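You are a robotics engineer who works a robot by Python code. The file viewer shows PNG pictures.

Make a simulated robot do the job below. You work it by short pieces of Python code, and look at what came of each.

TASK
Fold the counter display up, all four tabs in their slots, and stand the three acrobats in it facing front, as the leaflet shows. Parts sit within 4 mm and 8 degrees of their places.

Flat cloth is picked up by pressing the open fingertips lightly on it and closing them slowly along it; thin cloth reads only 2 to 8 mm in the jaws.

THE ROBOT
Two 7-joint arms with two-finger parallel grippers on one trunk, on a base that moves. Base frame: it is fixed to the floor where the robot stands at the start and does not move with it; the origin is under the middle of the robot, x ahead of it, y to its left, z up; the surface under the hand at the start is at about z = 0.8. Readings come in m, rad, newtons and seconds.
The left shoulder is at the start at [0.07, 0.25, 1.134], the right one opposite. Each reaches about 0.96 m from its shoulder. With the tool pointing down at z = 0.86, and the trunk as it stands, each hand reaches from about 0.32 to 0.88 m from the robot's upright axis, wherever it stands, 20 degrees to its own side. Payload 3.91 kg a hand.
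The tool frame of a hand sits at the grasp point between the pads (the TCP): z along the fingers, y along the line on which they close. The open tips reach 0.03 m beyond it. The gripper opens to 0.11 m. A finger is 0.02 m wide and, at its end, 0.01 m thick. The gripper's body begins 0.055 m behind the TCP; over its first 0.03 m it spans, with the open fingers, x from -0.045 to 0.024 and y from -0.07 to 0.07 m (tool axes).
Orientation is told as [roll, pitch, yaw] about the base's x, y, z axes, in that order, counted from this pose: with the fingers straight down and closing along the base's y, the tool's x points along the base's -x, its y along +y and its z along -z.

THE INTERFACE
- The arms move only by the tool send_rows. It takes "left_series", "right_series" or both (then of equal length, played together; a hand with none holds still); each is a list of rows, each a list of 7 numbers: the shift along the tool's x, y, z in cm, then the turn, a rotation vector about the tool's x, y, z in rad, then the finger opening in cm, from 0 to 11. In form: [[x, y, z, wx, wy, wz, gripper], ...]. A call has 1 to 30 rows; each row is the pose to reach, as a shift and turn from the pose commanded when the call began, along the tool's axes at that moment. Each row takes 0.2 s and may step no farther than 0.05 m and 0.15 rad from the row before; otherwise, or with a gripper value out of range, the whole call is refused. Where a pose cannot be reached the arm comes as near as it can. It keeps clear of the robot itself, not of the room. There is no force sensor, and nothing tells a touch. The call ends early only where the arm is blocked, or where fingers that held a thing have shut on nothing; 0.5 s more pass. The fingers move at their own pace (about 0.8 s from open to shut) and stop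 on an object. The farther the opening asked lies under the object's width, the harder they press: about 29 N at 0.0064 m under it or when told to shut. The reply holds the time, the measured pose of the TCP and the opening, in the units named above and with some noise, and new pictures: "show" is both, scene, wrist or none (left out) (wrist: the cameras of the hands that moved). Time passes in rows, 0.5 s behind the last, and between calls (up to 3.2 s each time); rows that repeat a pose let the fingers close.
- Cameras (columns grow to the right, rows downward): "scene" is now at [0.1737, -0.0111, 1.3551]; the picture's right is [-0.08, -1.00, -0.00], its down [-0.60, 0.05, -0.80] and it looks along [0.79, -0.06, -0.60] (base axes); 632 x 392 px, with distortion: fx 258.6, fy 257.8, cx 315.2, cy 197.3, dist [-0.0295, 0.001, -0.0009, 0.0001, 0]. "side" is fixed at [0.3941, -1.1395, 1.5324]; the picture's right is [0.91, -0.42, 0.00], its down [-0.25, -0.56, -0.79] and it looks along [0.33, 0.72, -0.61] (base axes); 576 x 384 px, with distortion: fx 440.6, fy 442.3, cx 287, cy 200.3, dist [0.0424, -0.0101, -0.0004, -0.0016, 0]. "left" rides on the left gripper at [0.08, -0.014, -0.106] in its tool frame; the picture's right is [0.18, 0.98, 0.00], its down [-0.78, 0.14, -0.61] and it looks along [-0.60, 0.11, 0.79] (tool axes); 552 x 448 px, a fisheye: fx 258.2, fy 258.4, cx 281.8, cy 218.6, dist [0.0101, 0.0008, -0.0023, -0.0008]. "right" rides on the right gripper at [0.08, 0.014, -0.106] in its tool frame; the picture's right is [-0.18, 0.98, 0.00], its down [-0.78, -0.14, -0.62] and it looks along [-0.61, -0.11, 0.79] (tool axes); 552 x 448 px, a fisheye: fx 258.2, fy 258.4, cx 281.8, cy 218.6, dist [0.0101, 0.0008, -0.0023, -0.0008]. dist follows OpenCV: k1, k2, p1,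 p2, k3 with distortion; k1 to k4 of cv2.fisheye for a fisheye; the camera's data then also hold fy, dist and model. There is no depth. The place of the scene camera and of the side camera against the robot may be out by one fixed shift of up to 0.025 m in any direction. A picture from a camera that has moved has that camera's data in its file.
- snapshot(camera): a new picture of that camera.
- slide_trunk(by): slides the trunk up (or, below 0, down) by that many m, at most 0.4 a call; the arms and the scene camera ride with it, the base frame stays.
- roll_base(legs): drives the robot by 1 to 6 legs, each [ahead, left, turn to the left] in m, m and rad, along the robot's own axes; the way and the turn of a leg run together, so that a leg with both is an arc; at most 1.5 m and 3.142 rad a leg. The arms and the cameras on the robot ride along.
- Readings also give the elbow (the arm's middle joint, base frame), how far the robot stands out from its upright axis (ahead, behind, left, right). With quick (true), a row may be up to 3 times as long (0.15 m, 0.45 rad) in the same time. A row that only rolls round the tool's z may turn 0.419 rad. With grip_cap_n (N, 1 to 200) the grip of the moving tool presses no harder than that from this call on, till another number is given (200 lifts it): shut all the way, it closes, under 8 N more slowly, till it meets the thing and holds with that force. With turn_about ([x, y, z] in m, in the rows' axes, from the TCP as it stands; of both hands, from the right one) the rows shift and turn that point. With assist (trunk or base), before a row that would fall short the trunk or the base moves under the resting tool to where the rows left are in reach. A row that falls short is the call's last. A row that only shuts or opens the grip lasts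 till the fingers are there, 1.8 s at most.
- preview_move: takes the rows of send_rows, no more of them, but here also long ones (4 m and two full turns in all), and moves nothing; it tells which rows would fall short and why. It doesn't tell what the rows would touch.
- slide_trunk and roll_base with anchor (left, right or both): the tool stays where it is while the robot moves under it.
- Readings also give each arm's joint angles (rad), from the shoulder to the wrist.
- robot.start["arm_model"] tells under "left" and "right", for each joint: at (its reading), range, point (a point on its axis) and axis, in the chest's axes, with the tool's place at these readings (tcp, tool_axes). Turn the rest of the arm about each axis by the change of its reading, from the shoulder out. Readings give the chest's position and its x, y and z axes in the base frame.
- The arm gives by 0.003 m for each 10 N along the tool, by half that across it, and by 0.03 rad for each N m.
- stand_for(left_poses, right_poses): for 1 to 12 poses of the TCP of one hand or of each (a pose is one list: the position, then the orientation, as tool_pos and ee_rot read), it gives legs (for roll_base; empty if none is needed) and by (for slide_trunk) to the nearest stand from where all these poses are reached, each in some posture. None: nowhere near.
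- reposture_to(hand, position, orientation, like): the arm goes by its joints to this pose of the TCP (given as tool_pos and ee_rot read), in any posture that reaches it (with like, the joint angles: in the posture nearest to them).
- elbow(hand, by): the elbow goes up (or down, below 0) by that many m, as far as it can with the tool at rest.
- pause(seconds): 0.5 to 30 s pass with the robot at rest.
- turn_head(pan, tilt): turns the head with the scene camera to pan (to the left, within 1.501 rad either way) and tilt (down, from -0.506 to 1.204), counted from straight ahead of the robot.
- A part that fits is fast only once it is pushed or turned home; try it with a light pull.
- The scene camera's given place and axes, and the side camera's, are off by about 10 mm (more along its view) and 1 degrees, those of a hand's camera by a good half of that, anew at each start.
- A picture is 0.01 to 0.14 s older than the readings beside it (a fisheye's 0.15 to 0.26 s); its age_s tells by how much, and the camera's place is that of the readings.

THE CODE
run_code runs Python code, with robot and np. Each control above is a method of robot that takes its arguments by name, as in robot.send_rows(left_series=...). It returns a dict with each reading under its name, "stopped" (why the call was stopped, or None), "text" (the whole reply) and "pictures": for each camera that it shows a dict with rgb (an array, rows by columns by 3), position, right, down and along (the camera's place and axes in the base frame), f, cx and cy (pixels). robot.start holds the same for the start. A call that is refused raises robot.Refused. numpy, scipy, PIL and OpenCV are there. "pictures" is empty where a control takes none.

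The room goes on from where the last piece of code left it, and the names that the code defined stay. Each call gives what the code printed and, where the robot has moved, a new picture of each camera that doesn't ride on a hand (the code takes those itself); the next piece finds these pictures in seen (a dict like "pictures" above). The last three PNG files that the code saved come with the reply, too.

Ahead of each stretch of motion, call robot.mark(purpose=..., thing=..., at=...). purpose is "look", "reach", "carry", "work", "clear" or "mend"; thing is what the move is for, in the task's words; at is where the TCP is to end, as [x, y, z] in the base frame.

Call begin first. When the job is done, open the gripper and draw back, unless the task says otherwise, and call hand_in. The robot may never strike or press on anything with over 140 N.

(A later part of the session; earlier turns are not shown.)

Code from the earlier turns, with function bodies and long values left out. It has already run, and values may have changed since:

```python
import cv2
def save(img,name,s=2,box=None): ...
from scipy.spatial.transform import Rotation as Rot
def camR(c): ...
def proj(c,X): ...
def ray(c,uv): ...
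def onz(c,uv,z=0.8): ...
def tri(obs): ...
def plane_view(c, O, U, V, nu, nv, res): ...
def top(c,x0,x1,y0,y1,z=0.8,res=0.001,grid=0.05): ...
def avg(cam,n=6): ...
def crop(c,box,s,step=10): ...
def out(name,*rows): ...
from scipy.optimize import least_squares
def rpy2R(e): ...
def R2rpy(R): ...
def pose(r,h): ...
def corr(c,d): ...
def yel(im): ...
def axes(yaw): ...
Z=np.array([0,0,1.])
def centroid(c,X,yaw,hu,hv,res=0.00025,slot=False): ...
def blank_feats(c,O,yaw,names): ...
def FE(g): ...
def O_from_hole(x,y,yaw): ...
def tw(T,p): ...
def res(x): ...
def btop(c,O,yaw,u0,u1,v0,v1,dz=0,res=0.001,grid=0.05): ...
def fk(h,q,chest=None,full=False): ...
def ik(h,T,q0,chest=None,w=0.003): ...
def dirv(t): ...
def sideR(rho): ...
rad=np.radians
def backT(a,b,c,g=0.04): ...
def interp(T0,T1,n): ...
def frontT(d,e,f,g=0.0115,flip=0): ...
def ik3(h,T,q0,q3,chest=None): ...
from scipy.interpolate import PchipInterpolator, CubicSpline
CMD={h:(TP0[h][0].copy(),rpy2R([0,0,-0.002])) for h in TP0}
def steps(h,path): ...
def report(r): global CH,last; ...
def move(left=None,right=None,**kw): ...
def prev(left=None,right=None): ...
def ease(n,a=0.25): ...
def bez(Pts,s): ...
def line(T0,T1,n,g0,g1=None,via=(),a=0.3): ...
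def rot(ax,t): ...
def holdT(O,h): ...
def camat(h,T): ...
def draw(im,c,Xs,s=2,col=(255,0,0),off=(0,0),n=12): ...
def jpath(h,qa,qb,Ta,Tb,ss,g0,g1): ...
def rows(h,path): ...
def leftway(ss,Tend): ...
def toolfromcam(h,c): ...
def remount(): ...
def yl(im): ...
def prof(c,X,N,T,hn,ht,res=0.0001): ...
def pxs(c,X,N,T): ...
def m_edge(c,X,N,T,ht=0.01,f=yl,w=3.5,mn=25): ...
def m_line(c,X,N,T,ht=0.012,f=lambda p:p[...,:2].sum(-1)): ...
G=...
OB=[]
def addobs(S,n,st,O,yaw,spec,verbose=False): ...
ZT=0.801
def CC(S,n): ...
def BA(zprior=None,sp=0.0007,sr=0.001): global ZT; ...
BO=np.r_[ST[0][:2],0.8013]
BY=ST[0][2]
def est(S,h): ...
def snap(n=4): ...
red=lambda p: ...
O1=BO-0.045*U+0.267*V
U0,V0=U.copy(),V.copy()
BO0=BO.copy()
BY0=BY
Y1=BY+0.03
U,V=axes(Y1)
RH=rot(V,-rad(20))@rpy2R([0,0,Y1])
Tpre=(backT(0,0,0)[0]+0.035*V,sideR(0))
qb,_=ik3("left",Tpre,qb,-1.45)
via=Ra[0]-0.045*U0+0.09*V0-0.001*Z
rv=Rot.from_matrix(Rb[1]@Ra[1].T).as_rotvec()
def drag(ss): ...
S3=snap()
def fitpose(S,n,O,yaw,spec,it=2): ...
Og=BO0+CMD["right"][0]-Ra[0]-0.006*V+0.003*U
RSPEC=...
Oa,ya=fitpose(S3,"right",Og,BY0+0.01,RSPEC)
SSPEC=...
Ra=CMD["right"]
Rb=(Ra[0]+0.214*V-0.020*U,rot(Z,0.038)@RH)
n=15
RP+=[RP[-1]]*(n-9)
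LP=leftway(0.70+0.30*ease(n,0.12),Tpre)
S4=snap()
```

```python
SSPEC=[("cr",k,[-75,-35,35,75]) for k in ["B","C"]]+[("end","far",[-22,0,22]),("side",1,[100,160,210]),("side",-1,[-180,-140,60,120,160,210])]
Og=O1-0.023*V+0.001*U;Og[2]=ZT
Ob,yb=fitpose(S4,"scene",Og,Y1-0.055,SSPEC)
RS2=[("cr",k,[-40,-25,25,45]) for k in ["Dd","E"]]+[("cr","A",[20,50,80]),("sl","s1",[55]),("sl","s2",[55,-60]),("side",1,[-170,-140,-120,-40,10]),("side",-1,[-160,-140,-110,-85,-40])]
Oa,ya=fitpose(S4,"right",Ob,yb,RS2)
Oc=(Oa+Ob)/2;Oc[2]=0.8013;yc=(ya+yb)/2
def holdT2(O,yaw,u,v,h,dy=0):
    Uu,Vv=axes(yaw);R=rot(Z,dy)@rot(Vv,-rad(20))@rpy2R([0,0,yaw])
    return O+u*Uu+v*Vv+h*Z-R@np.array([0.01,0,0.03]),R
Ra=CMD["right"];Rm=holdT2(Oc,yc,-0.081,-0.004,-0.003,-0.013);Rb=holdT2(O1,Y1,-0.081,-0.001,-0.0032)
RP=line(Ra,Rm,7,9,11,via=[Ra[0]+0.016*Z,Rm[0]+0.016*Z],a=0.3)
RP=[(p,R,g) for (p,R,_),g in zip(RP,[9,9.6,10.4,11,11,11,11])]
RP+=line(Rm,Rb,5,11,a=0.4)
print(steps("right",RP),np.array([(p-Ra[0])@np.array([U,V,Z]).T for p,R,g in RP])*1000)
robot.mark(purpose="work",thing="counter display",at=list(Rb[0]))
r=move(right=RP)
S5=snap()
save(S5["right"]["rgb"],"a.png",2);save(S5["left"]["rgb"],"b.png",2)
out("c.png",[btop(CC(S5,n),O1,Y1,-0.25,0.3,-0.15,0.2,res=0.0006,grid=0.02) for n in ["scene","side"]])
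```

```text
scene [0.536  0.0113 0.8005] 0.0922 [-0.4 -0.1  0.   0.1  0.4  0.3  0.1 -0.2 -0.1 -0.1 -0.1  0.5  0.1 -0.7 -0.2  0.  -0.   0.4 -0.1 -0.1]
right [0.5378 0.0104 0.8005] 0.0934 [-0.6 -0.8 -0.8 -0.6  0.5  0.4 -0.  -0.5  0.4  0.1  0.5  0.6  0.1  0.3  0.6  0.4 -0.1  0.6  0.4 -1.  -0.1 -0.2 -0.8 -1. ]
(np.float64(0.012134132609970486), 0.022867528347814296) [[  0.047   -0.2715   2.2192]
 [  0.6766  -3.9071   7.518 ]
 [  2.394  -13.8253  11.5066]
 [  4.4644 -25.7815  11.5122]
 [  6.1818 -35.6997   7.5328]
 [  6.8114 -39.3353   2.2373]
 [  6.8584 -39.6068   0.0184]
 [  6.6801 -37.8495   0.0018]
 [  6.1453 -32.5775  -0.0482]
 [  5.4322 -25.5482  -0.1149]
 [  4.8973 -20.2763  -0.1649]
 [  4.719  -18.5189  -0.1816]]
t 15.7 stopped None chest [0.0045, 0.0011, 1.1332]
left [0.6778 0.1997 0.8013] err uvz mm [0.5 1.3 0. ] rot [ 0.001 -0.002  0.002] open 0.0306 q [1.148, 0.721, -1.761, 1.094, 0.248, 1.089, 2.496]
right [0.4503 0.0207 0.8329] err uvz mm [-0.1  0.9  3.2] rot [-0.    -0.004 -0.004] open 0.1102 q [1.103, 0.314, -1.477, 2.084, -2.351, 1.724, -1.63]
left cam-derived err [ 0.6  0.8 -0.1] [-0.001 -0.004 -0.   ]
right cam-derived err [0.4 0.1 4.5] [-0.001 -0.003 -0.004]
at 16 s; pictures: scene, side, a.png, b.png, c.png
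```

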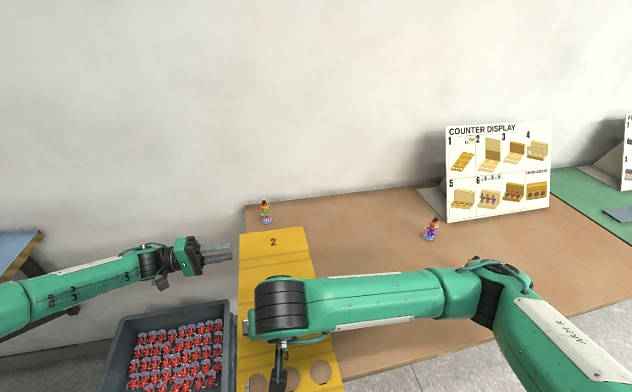

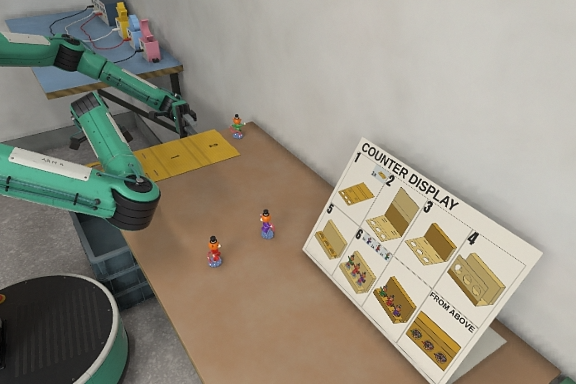

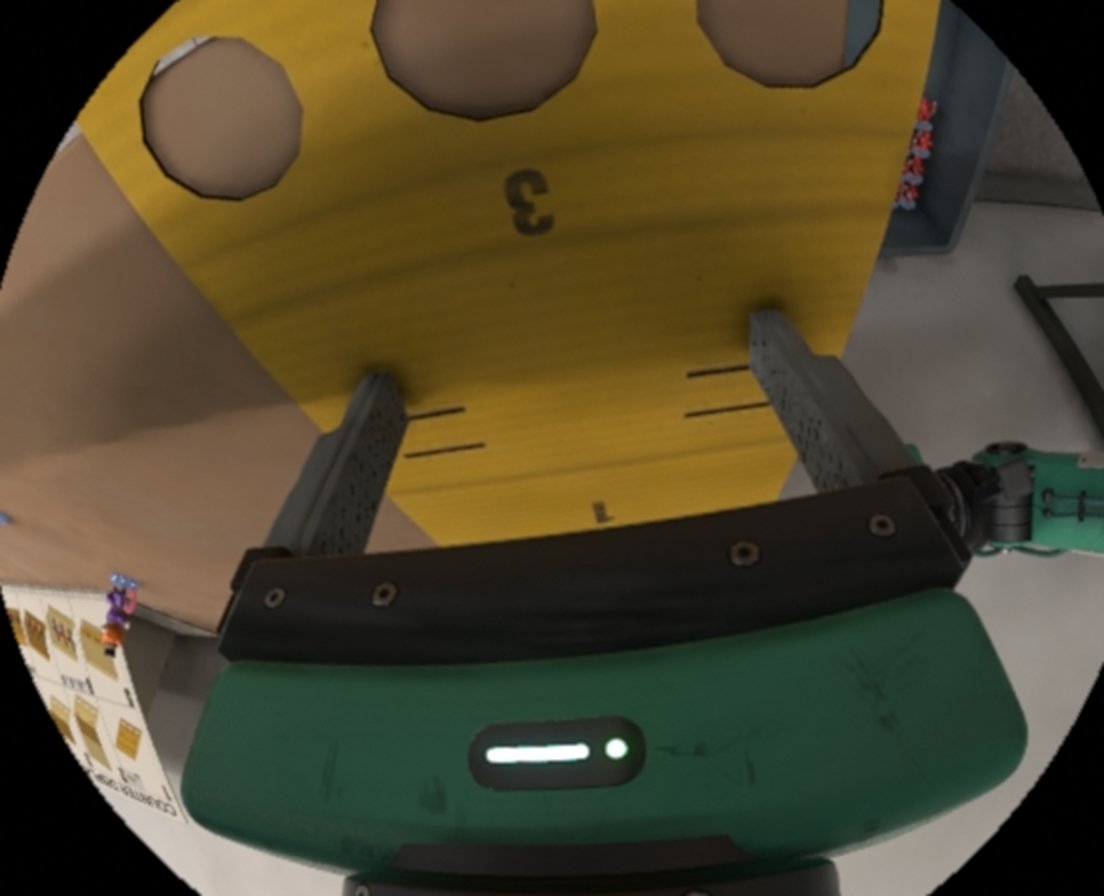

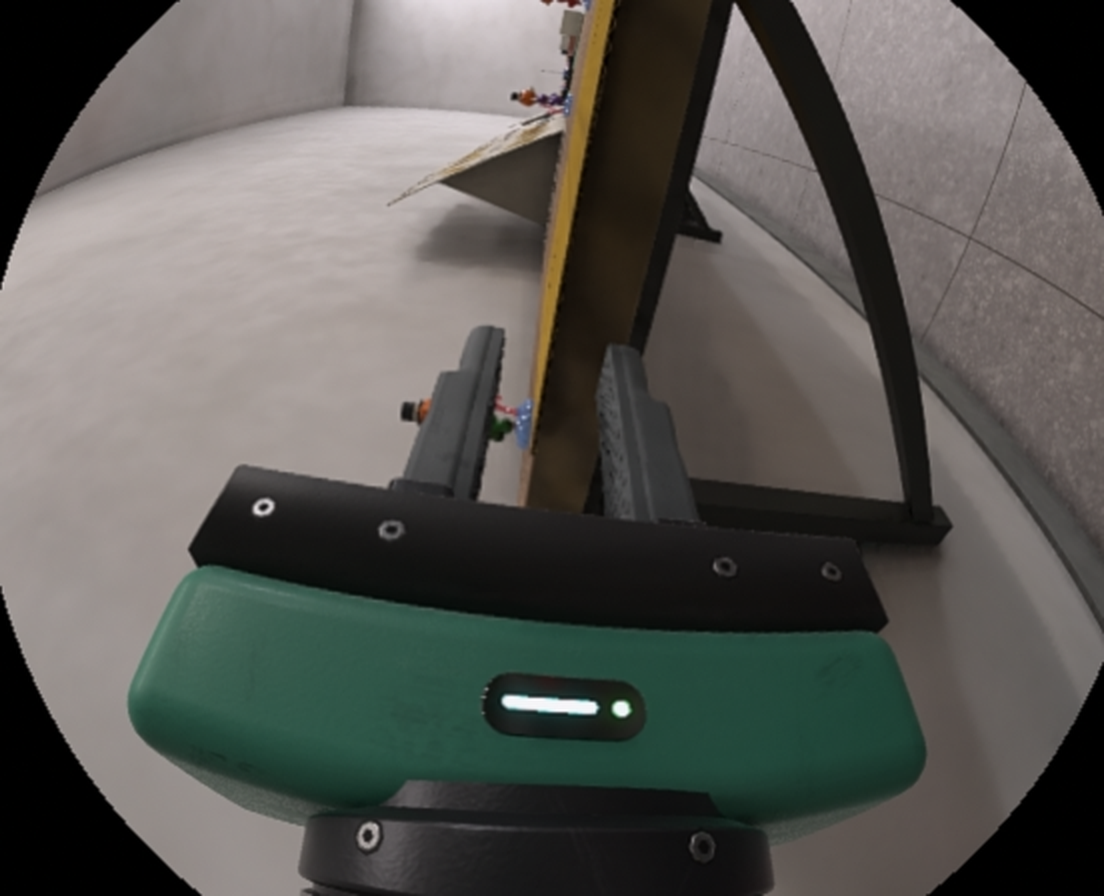

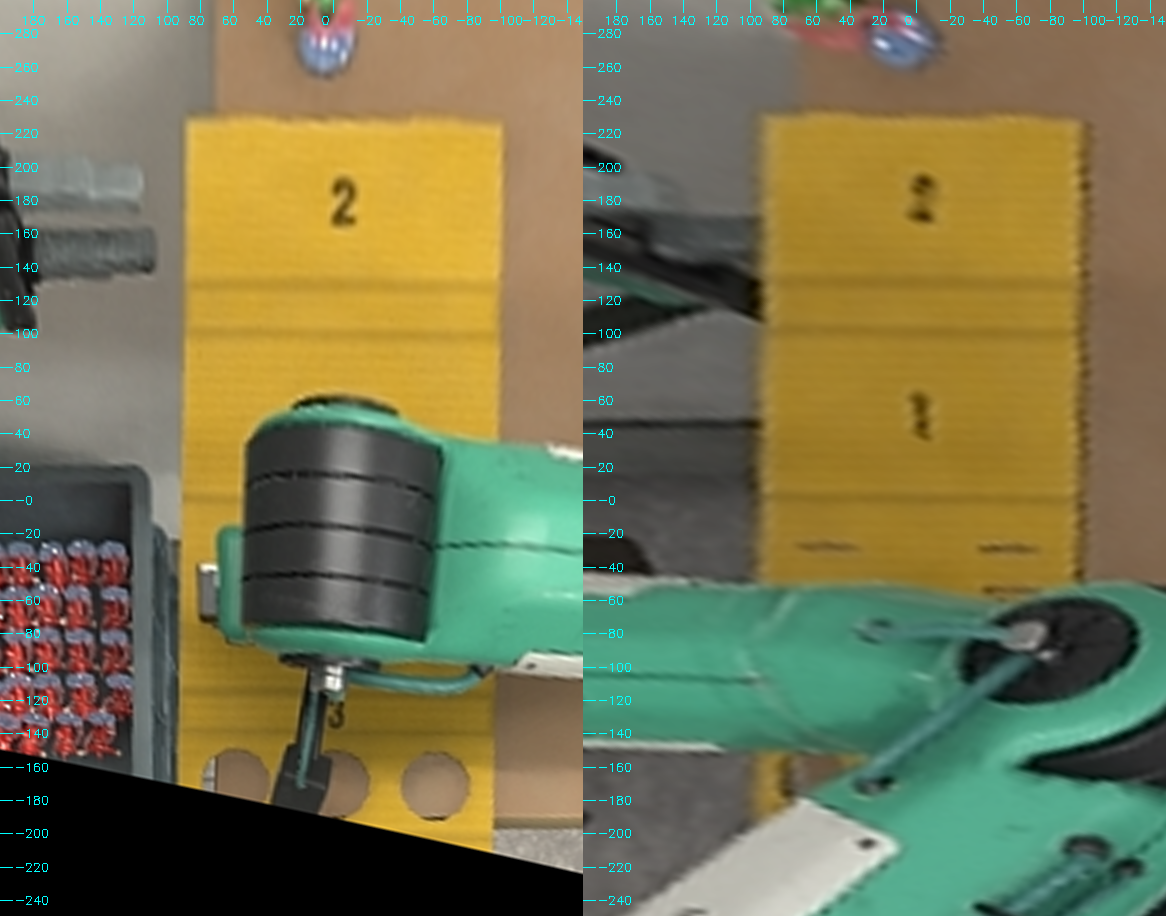

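```python
Og=O1-0.003*V;Og[2]=ZT
SSPEC=[("cr",k,[-75,-35,35,75]) for k in ["B","C"]]+[("cr","F",[-65,-25,70]),("cr","E",[-65,-25,70]),("cr","A",[75]),("end","far",[-22,0,22]),("side",1,[-150,-110,-60,0,50,100,160,210]),("side",-1,[-180,-140,60,120,160,210])]
SSPEC[2]=("cr","F",[-65])
Ob,yb=fitpose(S5,"scene",Og,Y1-0.01,SSPEC)
RSPEC=[("cr",k,[-45,-15,15,45]) for k in ["A","Dd","E"]]+[("sl","s1",[-52,50]),("sl","s2",[-49,48]),("si","s1",[-1,1]),("si","s2",[-1,1]),("side",1,[-140,-110,-85]),("side",-1,[-170,-140,-110,-85])]
Oa,ya=fitpose(S5,"right",Ob,yb,RSPEC)
Os,ys=fitpose(S5,"side",Ob,yb,[("cr",k,[-75,-35,35,75]) for k in "ABC"]+[("sl","s1",[-55,55]),("end","far",[-22,0,22]),("side",1,[-20,20,70,210]),("side",-1,[-20,60,120,160,210])])
remount()
c=CC(S5,"left");Uu,Vv=axes(yb)
im=plane_view(c,np.r_[Ob[:2],0.812]+0.095*Vv+0.04*Uu,Uu,-Z,1400,170,0.00015).copy()
for z in (0.8,0.805,0.795): cv2.line(im,(0,int((0.812-z)/0.00015)),(30,int((0.812-z)/0.00015)),(0,255,255))
for u in (0.1,0.129,0.228): cv2.line(im,(int((u-0.04)/0.00015),0),(int((u-0.04)/0.00015),15),(0,255,255))
for u in (0.09,0.13,0.17,0.21): print(m_edge(c,Ob+0.095*Vv+u*Uu,Z,Uu))
out("a.png",im,crop(S5["left"],(230,130,330,230),8))
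```

```text
scene [0.5321 0.0296 0.8005] 0.1341 [-0.   0.   0.2 -0.2  0.3  0.2  0.2 -0.4 -8.9  2.   1.  -0.1 -0.4 -0.2 -0.1 -0.5  0.2 -0.3  0.1 -0.3 -0.8 -0.5 -0.7 -0.2  0.1  0.4  0.3  1.1  0.2  0.6]
right [0.5344 0.0305 0.8005] 0.1398 [ 1.   0.8  0.8  0.7 -1.6 -0.8  0.7  0.4 -1.  -2.  -1.6 -1.3  0.4  1.1 -0.1  0.4 -0.3  1.1 -1.2  0.8  3.9  3.8  3.4 -2.9 -1.9 -1.5 -2.1]
side [0.5328 0.0332 0.8005] 0.136 [-0.4 -0.1 -0.4 -0.5 -0.3 -0.2  0.4  0.5  0.5  0.4  0.4  0.1 -0.3 -0.3  0.4  0.5  0.1  0.1  0.2  0.3  0.2 -0.4 -0.1 -0.2 -0.2  0.2]
left [ 0.0796 -0.0143 -0.1058] [0.0006 0.0013 0.001 ] [0.001  0.0012 0.001 ]
right [ 0.0795  0.0131 -0.1068] [0.0006 0.0005 0.0008] [0.0011 0.001  0.0004]
(array([0.6086, 0.1358, 0.8018]), np.float64(0.0005880948076940452))
(array([0.6483, 0.1412, 0.8018]), np.float64(0.000637308547352495))
(array([0.6879, 0.1465, 0.8018]), np.float64(0.0007081402673169492))
(array([0.7276, 0.1518, 0.8041]), np.float64(0.0007961317214007297))
at 16 s; pictures: a.png
```

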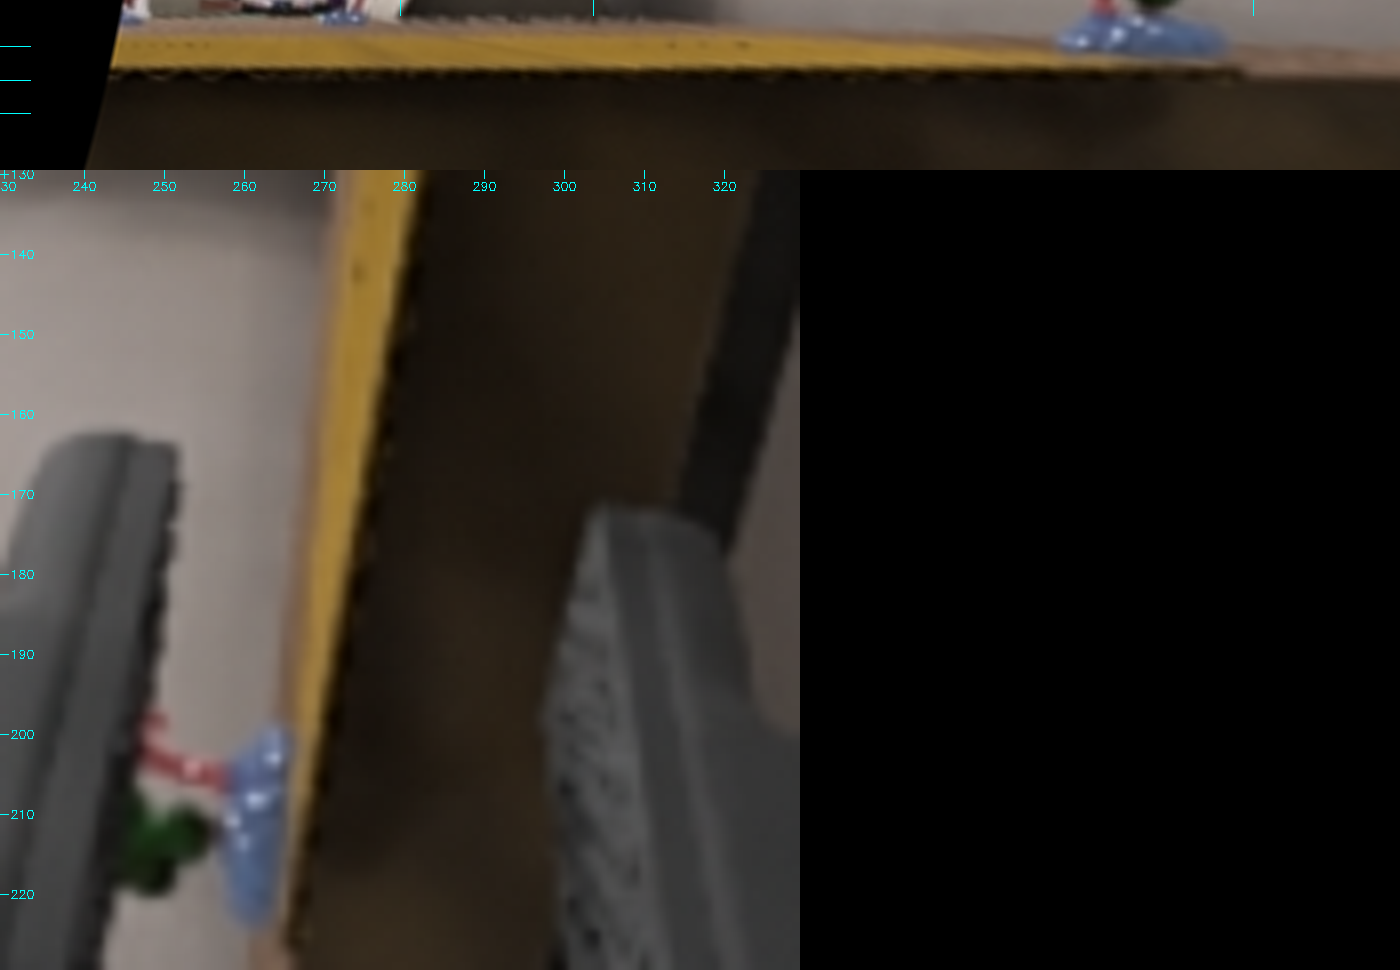

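```python
O1=np.array([0.5323,0.0300,0.8008]);Y1=0.1362;U,V=axes(Y1)
# re-anchor the left command on the mean of the last readings
pe=np.mean([est(S,"left")[0] for S in (S4,S5)],0);Re=Rot.from_matrix([est(S,"left")[1] for S in (S4,S5)]).mean().as_matrix()
print(pe-CMD["left"][0]);CMD["left"]=(pe,Re)
L1,L2,L3=0.0995,0.0296,0.0988;gB=0.052;vB=0.095-0.0145+0.03
def backT(a,b,c):
    a,b,c=rad([a,b,c])
    return O1+L1*dirv(a)+L2*dirv(a+b)+gB*dirv(a+b+c)+vB*V,sideR(a+b+c)
Tg=backT(0,0,0)
LP=line(CMD["left"],Tg,5,3,1.4,a=0.4)+[(*Tg,0)]
robot.mark(purpose="reach",thing="counter display, panel 2",at=list(Tg[0]))
r=move(LP)
S6=snap()
out("a.png",[crop(S6["left"],(200,60,360,260),6),crop(S6["scene"],(190,210,290,300),8)])
```

```text
[ 0.0005  0.0013 -0.0002]
t 17.5 stopped None chest [0.0035, 0.0007, 1.1346]
left [0.6986 0.1635 0.8025] err uvz mm [ 1.8 -0.8  1.7] rot [-0.002  0.004  0.002] open 0.0008 q [1.166, 0.63, -1.778, 1.026, 0.271, 1.08, 2.505]
right [0.4502 0.0212 0.8329] err uvz mm [-0.1  1.4  3.2] rot [ 0.    -0.005 -0.003] open 0.1102 q [1.101, 0.312, -1.478, 2.084, -2.354, 1.723, -1.63]
left cam-derived err [ 1.7 -0.1  0.5] [-0.002 -0.     0.002]
right cam-derived err [0.3 1.8 3.3] [-0.    -0.005 -0.002]
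at 18 s; pictures: scene, side, a.png
```

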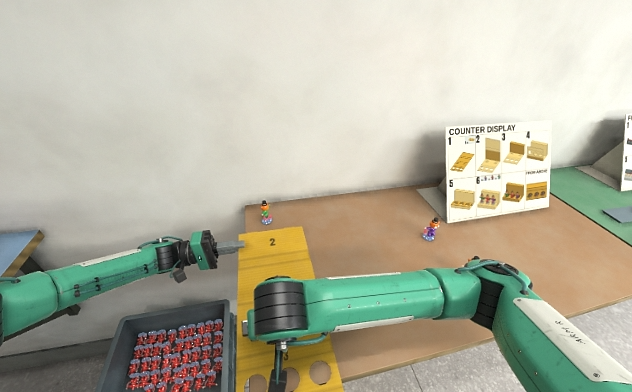

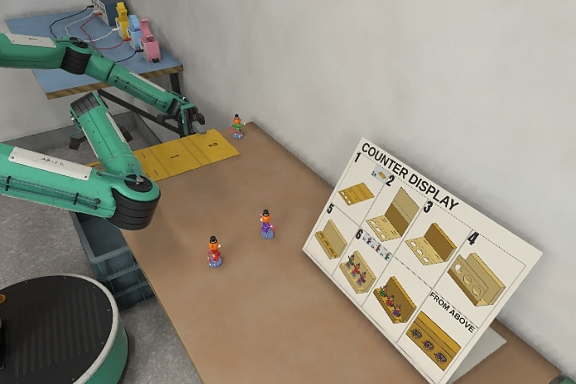

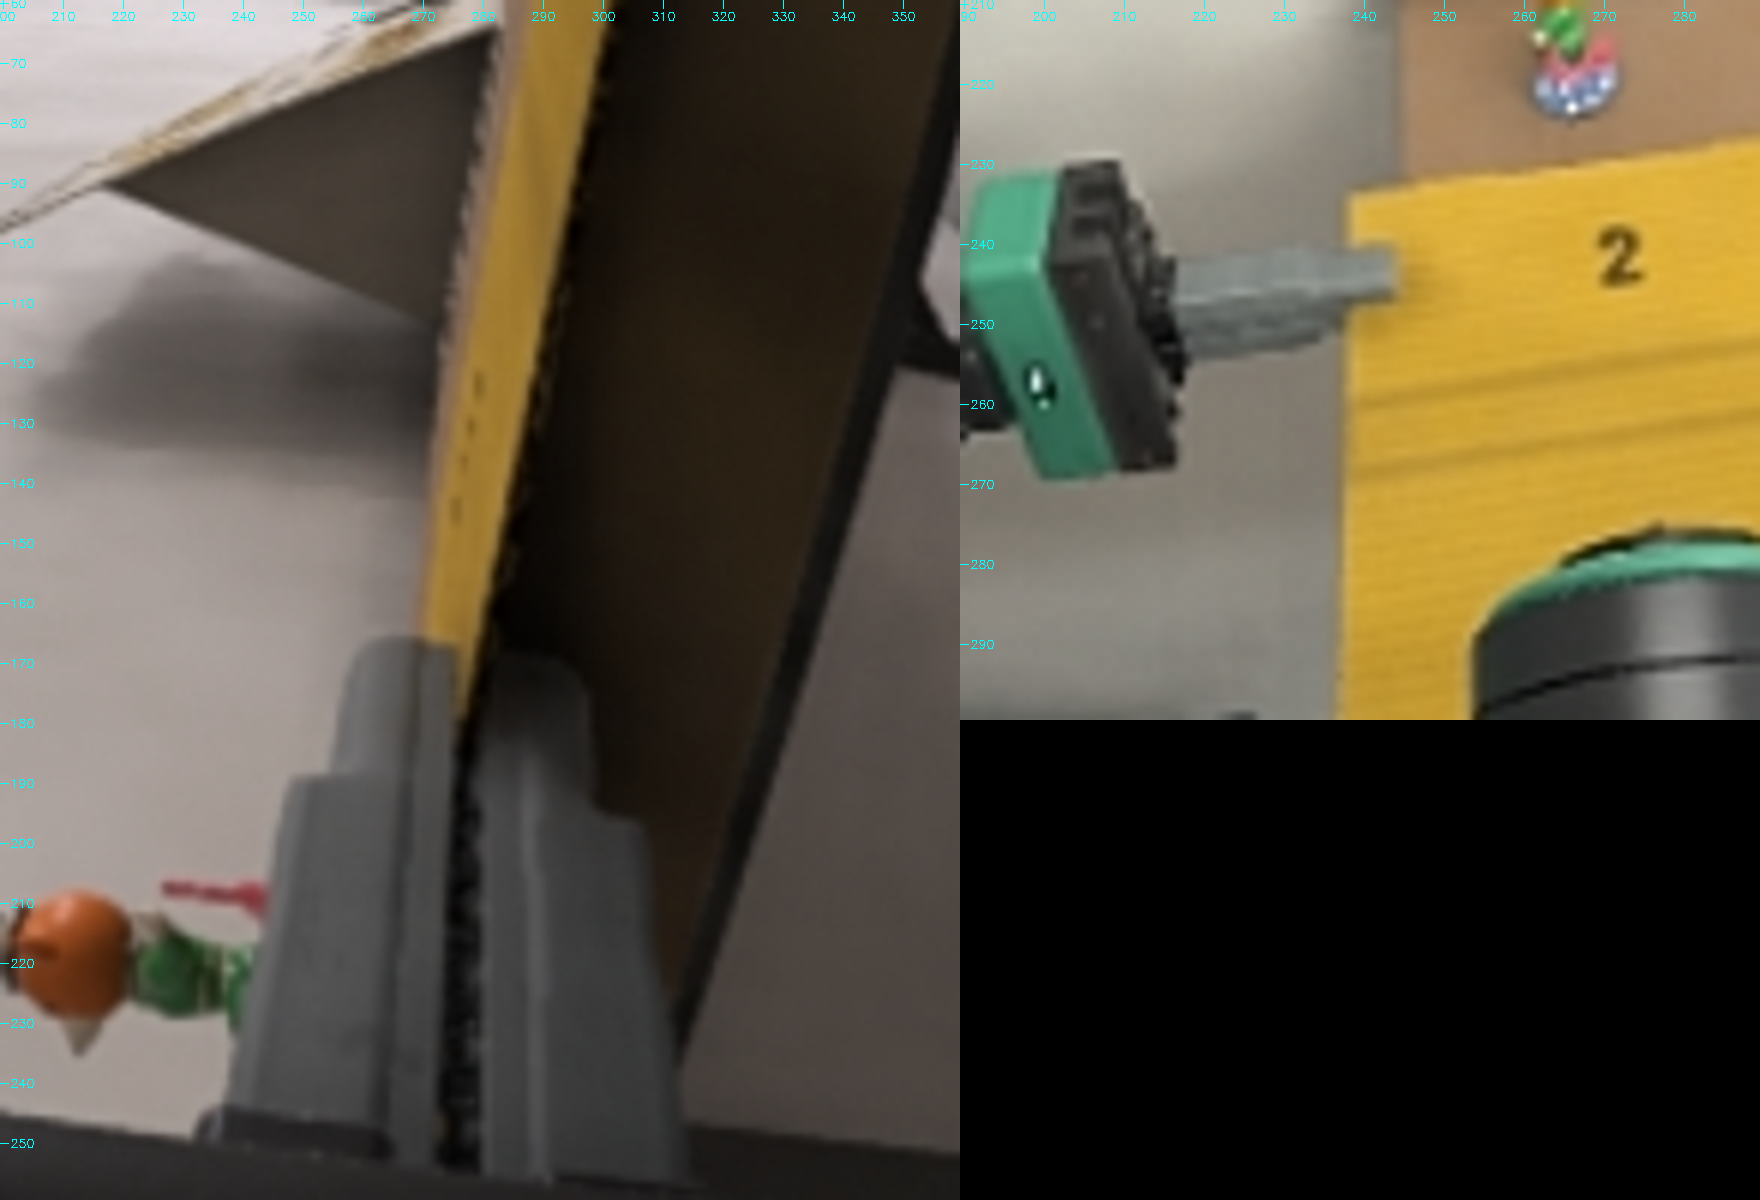

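```python
gB=0.053;CMD["left"]=(CMD["left"][0]+0.001*U+0.0003*Z,CMD["left"][1])
K=np.array([(0,0,0),(9,15,6),(26,40,24),(44,71,65),(55,88,87),(66,90,90),(78,90,90),(90,90,90)],float)
abcB=PchipInterpolator(K.sum(1),K)
LP=[(*backT(*abcB(s*130)),0) for s in ease(19,0.13)]
print(steps("left",LP));prev(LP+[(*backT(*abcB(s)),0) for s in (160,190,220,250,270)])
robot.mark(purpose="work",thing="counter display, back wall",at=list(backT(90,90,90)[0]))
r=move(LP)
S7=snap()
def chain(abc,v):
    a,b,c=rad(abc);A=O1+v*V;B=A+L1*dirv(a);C=B+L2*dirv(a+b);return [A-0.116*U,A,B,C,C+L3*dirv(a+b+c)]
def ov(S,n,box,s,curves):
    im=crop(S[n],box,s,20)
    for X in curves: draw(im,CC(S,n),X,s,(0,0,255),box[:2])
    return im
cv=[chain(abcB(130),v) for v in (0.095,-0.095)]
out("a.png",[ov(S7,"side",(100,70,260,210),6,cv),ov(S7,"scene",(170,140,350,340),4,cv)])
out("b.png",[ov(S7,"left",(0,0,552,448),2,cv)]);out("c.png",[ov(S7,"right",(0,0,552,448),2,[])])
```

```text
(np.float64(0.014534049988326633), 0.1386583864812924)
every row is in reach
t 21.8 stopped None chest [0.0038, 0.0003, 1.1351]
left [0.5642 0.1467 0.9266] err uvz mm [-1.6  0.8 -0.7] rot [0.002 0.005 0.007] open 0.0008 q [0.911, 0.986, -1.244, 1.784, -0.204, 0.674, 0.635]
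right [0.4514 0.0209 0.8343] err uvz mm [1.  0.9 4.6] rot [ 0.    -0.007 -0.   ] open 0.1101 q [1.101, 0.314, -1.478, 2.082, -2.354, 1.719, -1.634]
left cam-derived err [ 0.4  0.4 -0.7] [0.004 0.004 0.005]
right cam-derived err [-0.6  1.7  3.2] [ 0.001 -0.006 -0.001]
at 22 s; pictures: scene, side, a.png, b.png, c.png
```

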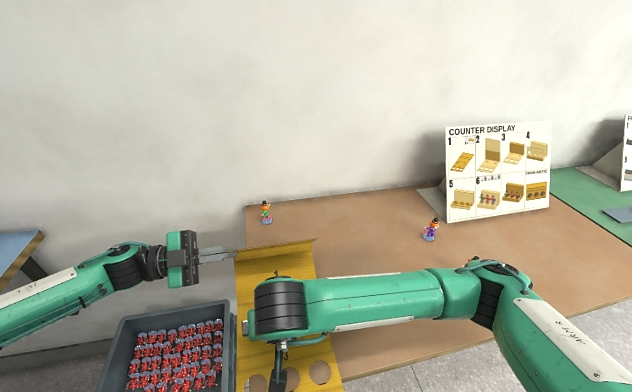

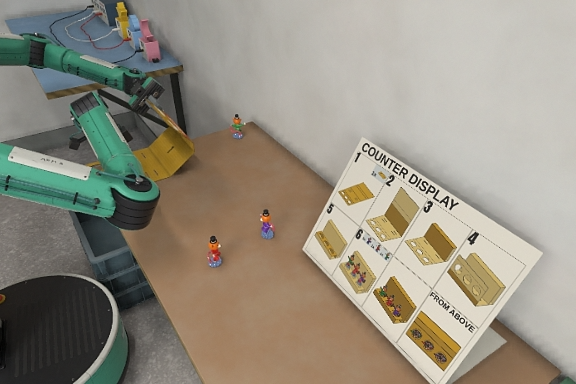

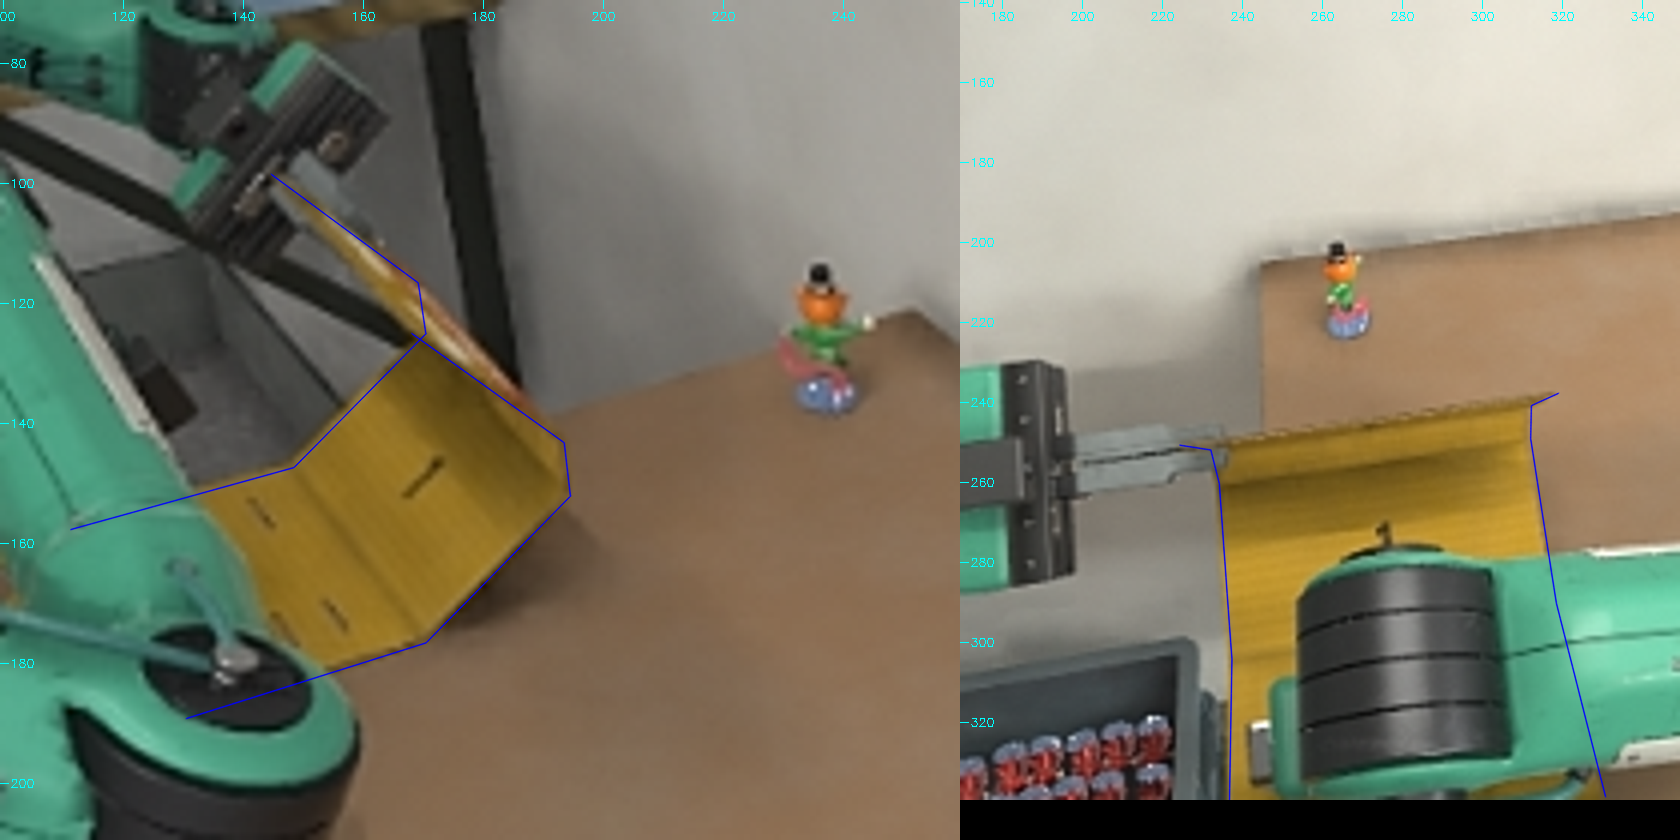

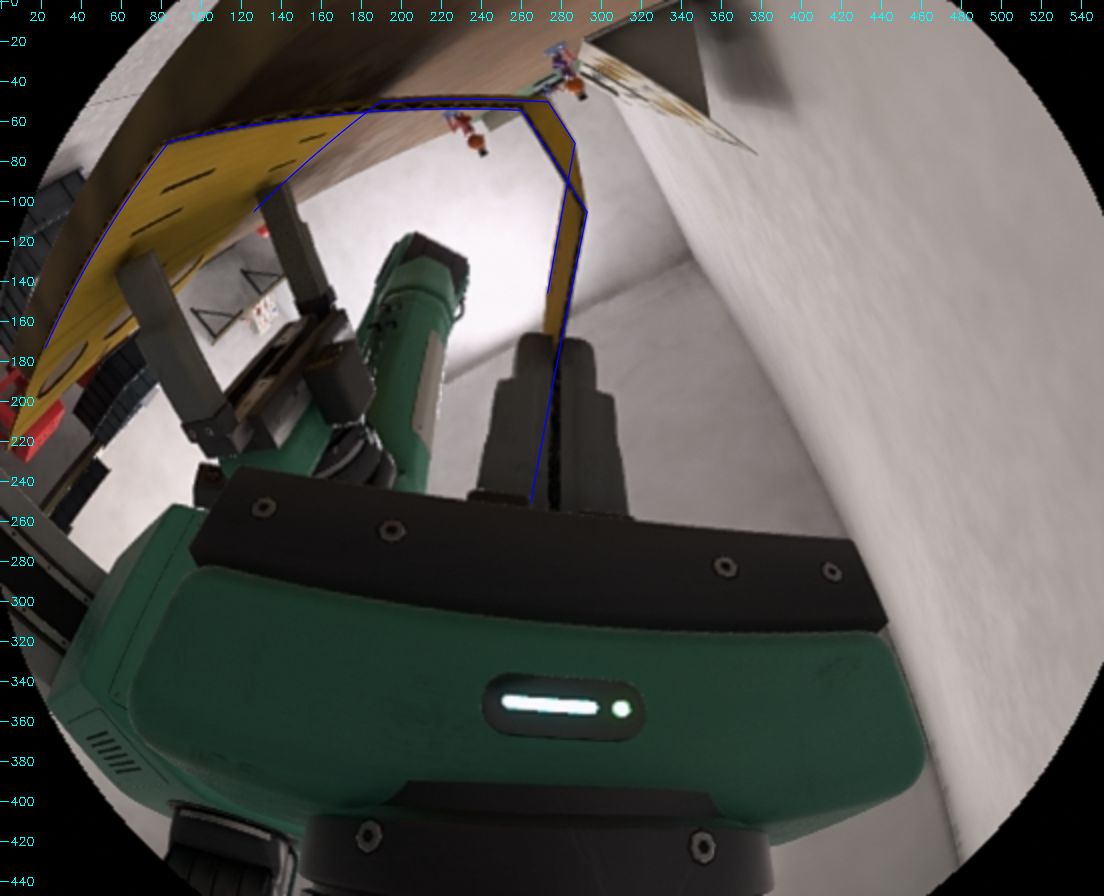

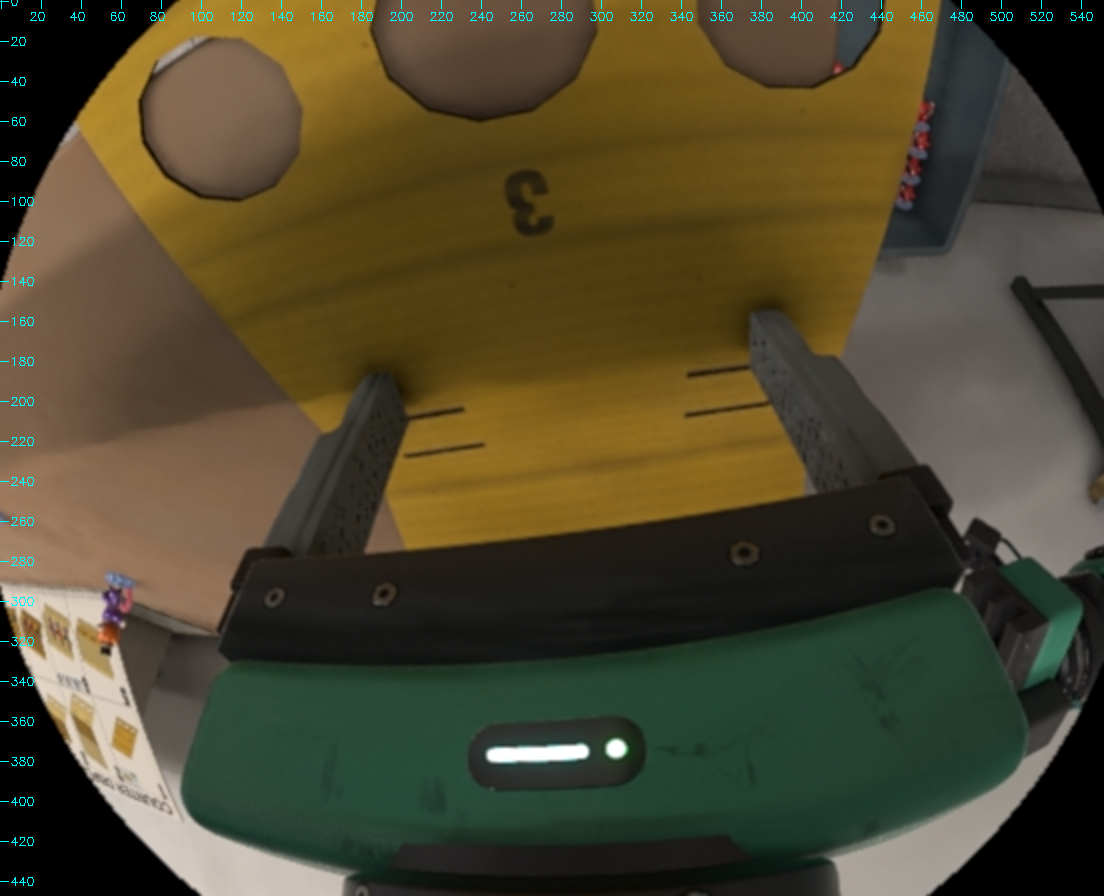

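```python
LP=[(*backT(*abcB(130+s*128)),0) for s in ease(19,0.15)]
print(steps("left",LP),np.array([(chain(abcB(s),0)[-1]-O1)@np.array([U,Z]).T for s in range(130,270,15)]).round(3).tolist())
r=move(LP)
S8=snap()
cv=[chain(abcB(258),v) for v in (0.095,-0.095)]
out("b.png",[ov(S8,"left",(180,20,420,300),5,cv)])
e=[cv[0][-1],cv[1][-1]]
out("c.png",[ov(S8,"right",(170,150,420,290),6,[e])])
```

```text
(np.float64(0.008924622084333627), 0.14796895097615087) [[0.02, 0.162], [-0.005, 0.147], [-0.024, 0.127], [-0.037, 0.104], [-0.043, 0.079], [-0.041, 0.054], [-0.034, 0.033], [-0.028, 0.02], [-0.028, 0.011], [-0.029, 0.003]]
t 26.6 stopped None chest [0.0034, 0.0004, 1.1349]
left [0.4983 0.1367 0.8532] err uvz mm [ 0.1 -0.2  0.8] rot [0.005 0.006 0.005] open 0.0008 q [0.321, 0.848, -0.7, 1.861, -0.702, 0.761, -1.395]
right [0.4514 0.0211 0.8343] err uvz mm [1.  1.1 4.6] rot [ 0.    -0.007  0.002] open 0.1101 q [1.101, 0.314, -1.478, 2.082, -2.353, 1.719, -1.635]
left cam-derived err [ 0.9  0.2 -0.4] [0.005 0.005 0.002]
right cam-derived err [-0.6  1.9  3.2] [ 0.001 -0.006  0.   ]
at 27 s; pictures: scene, side, b.png, c.png
```

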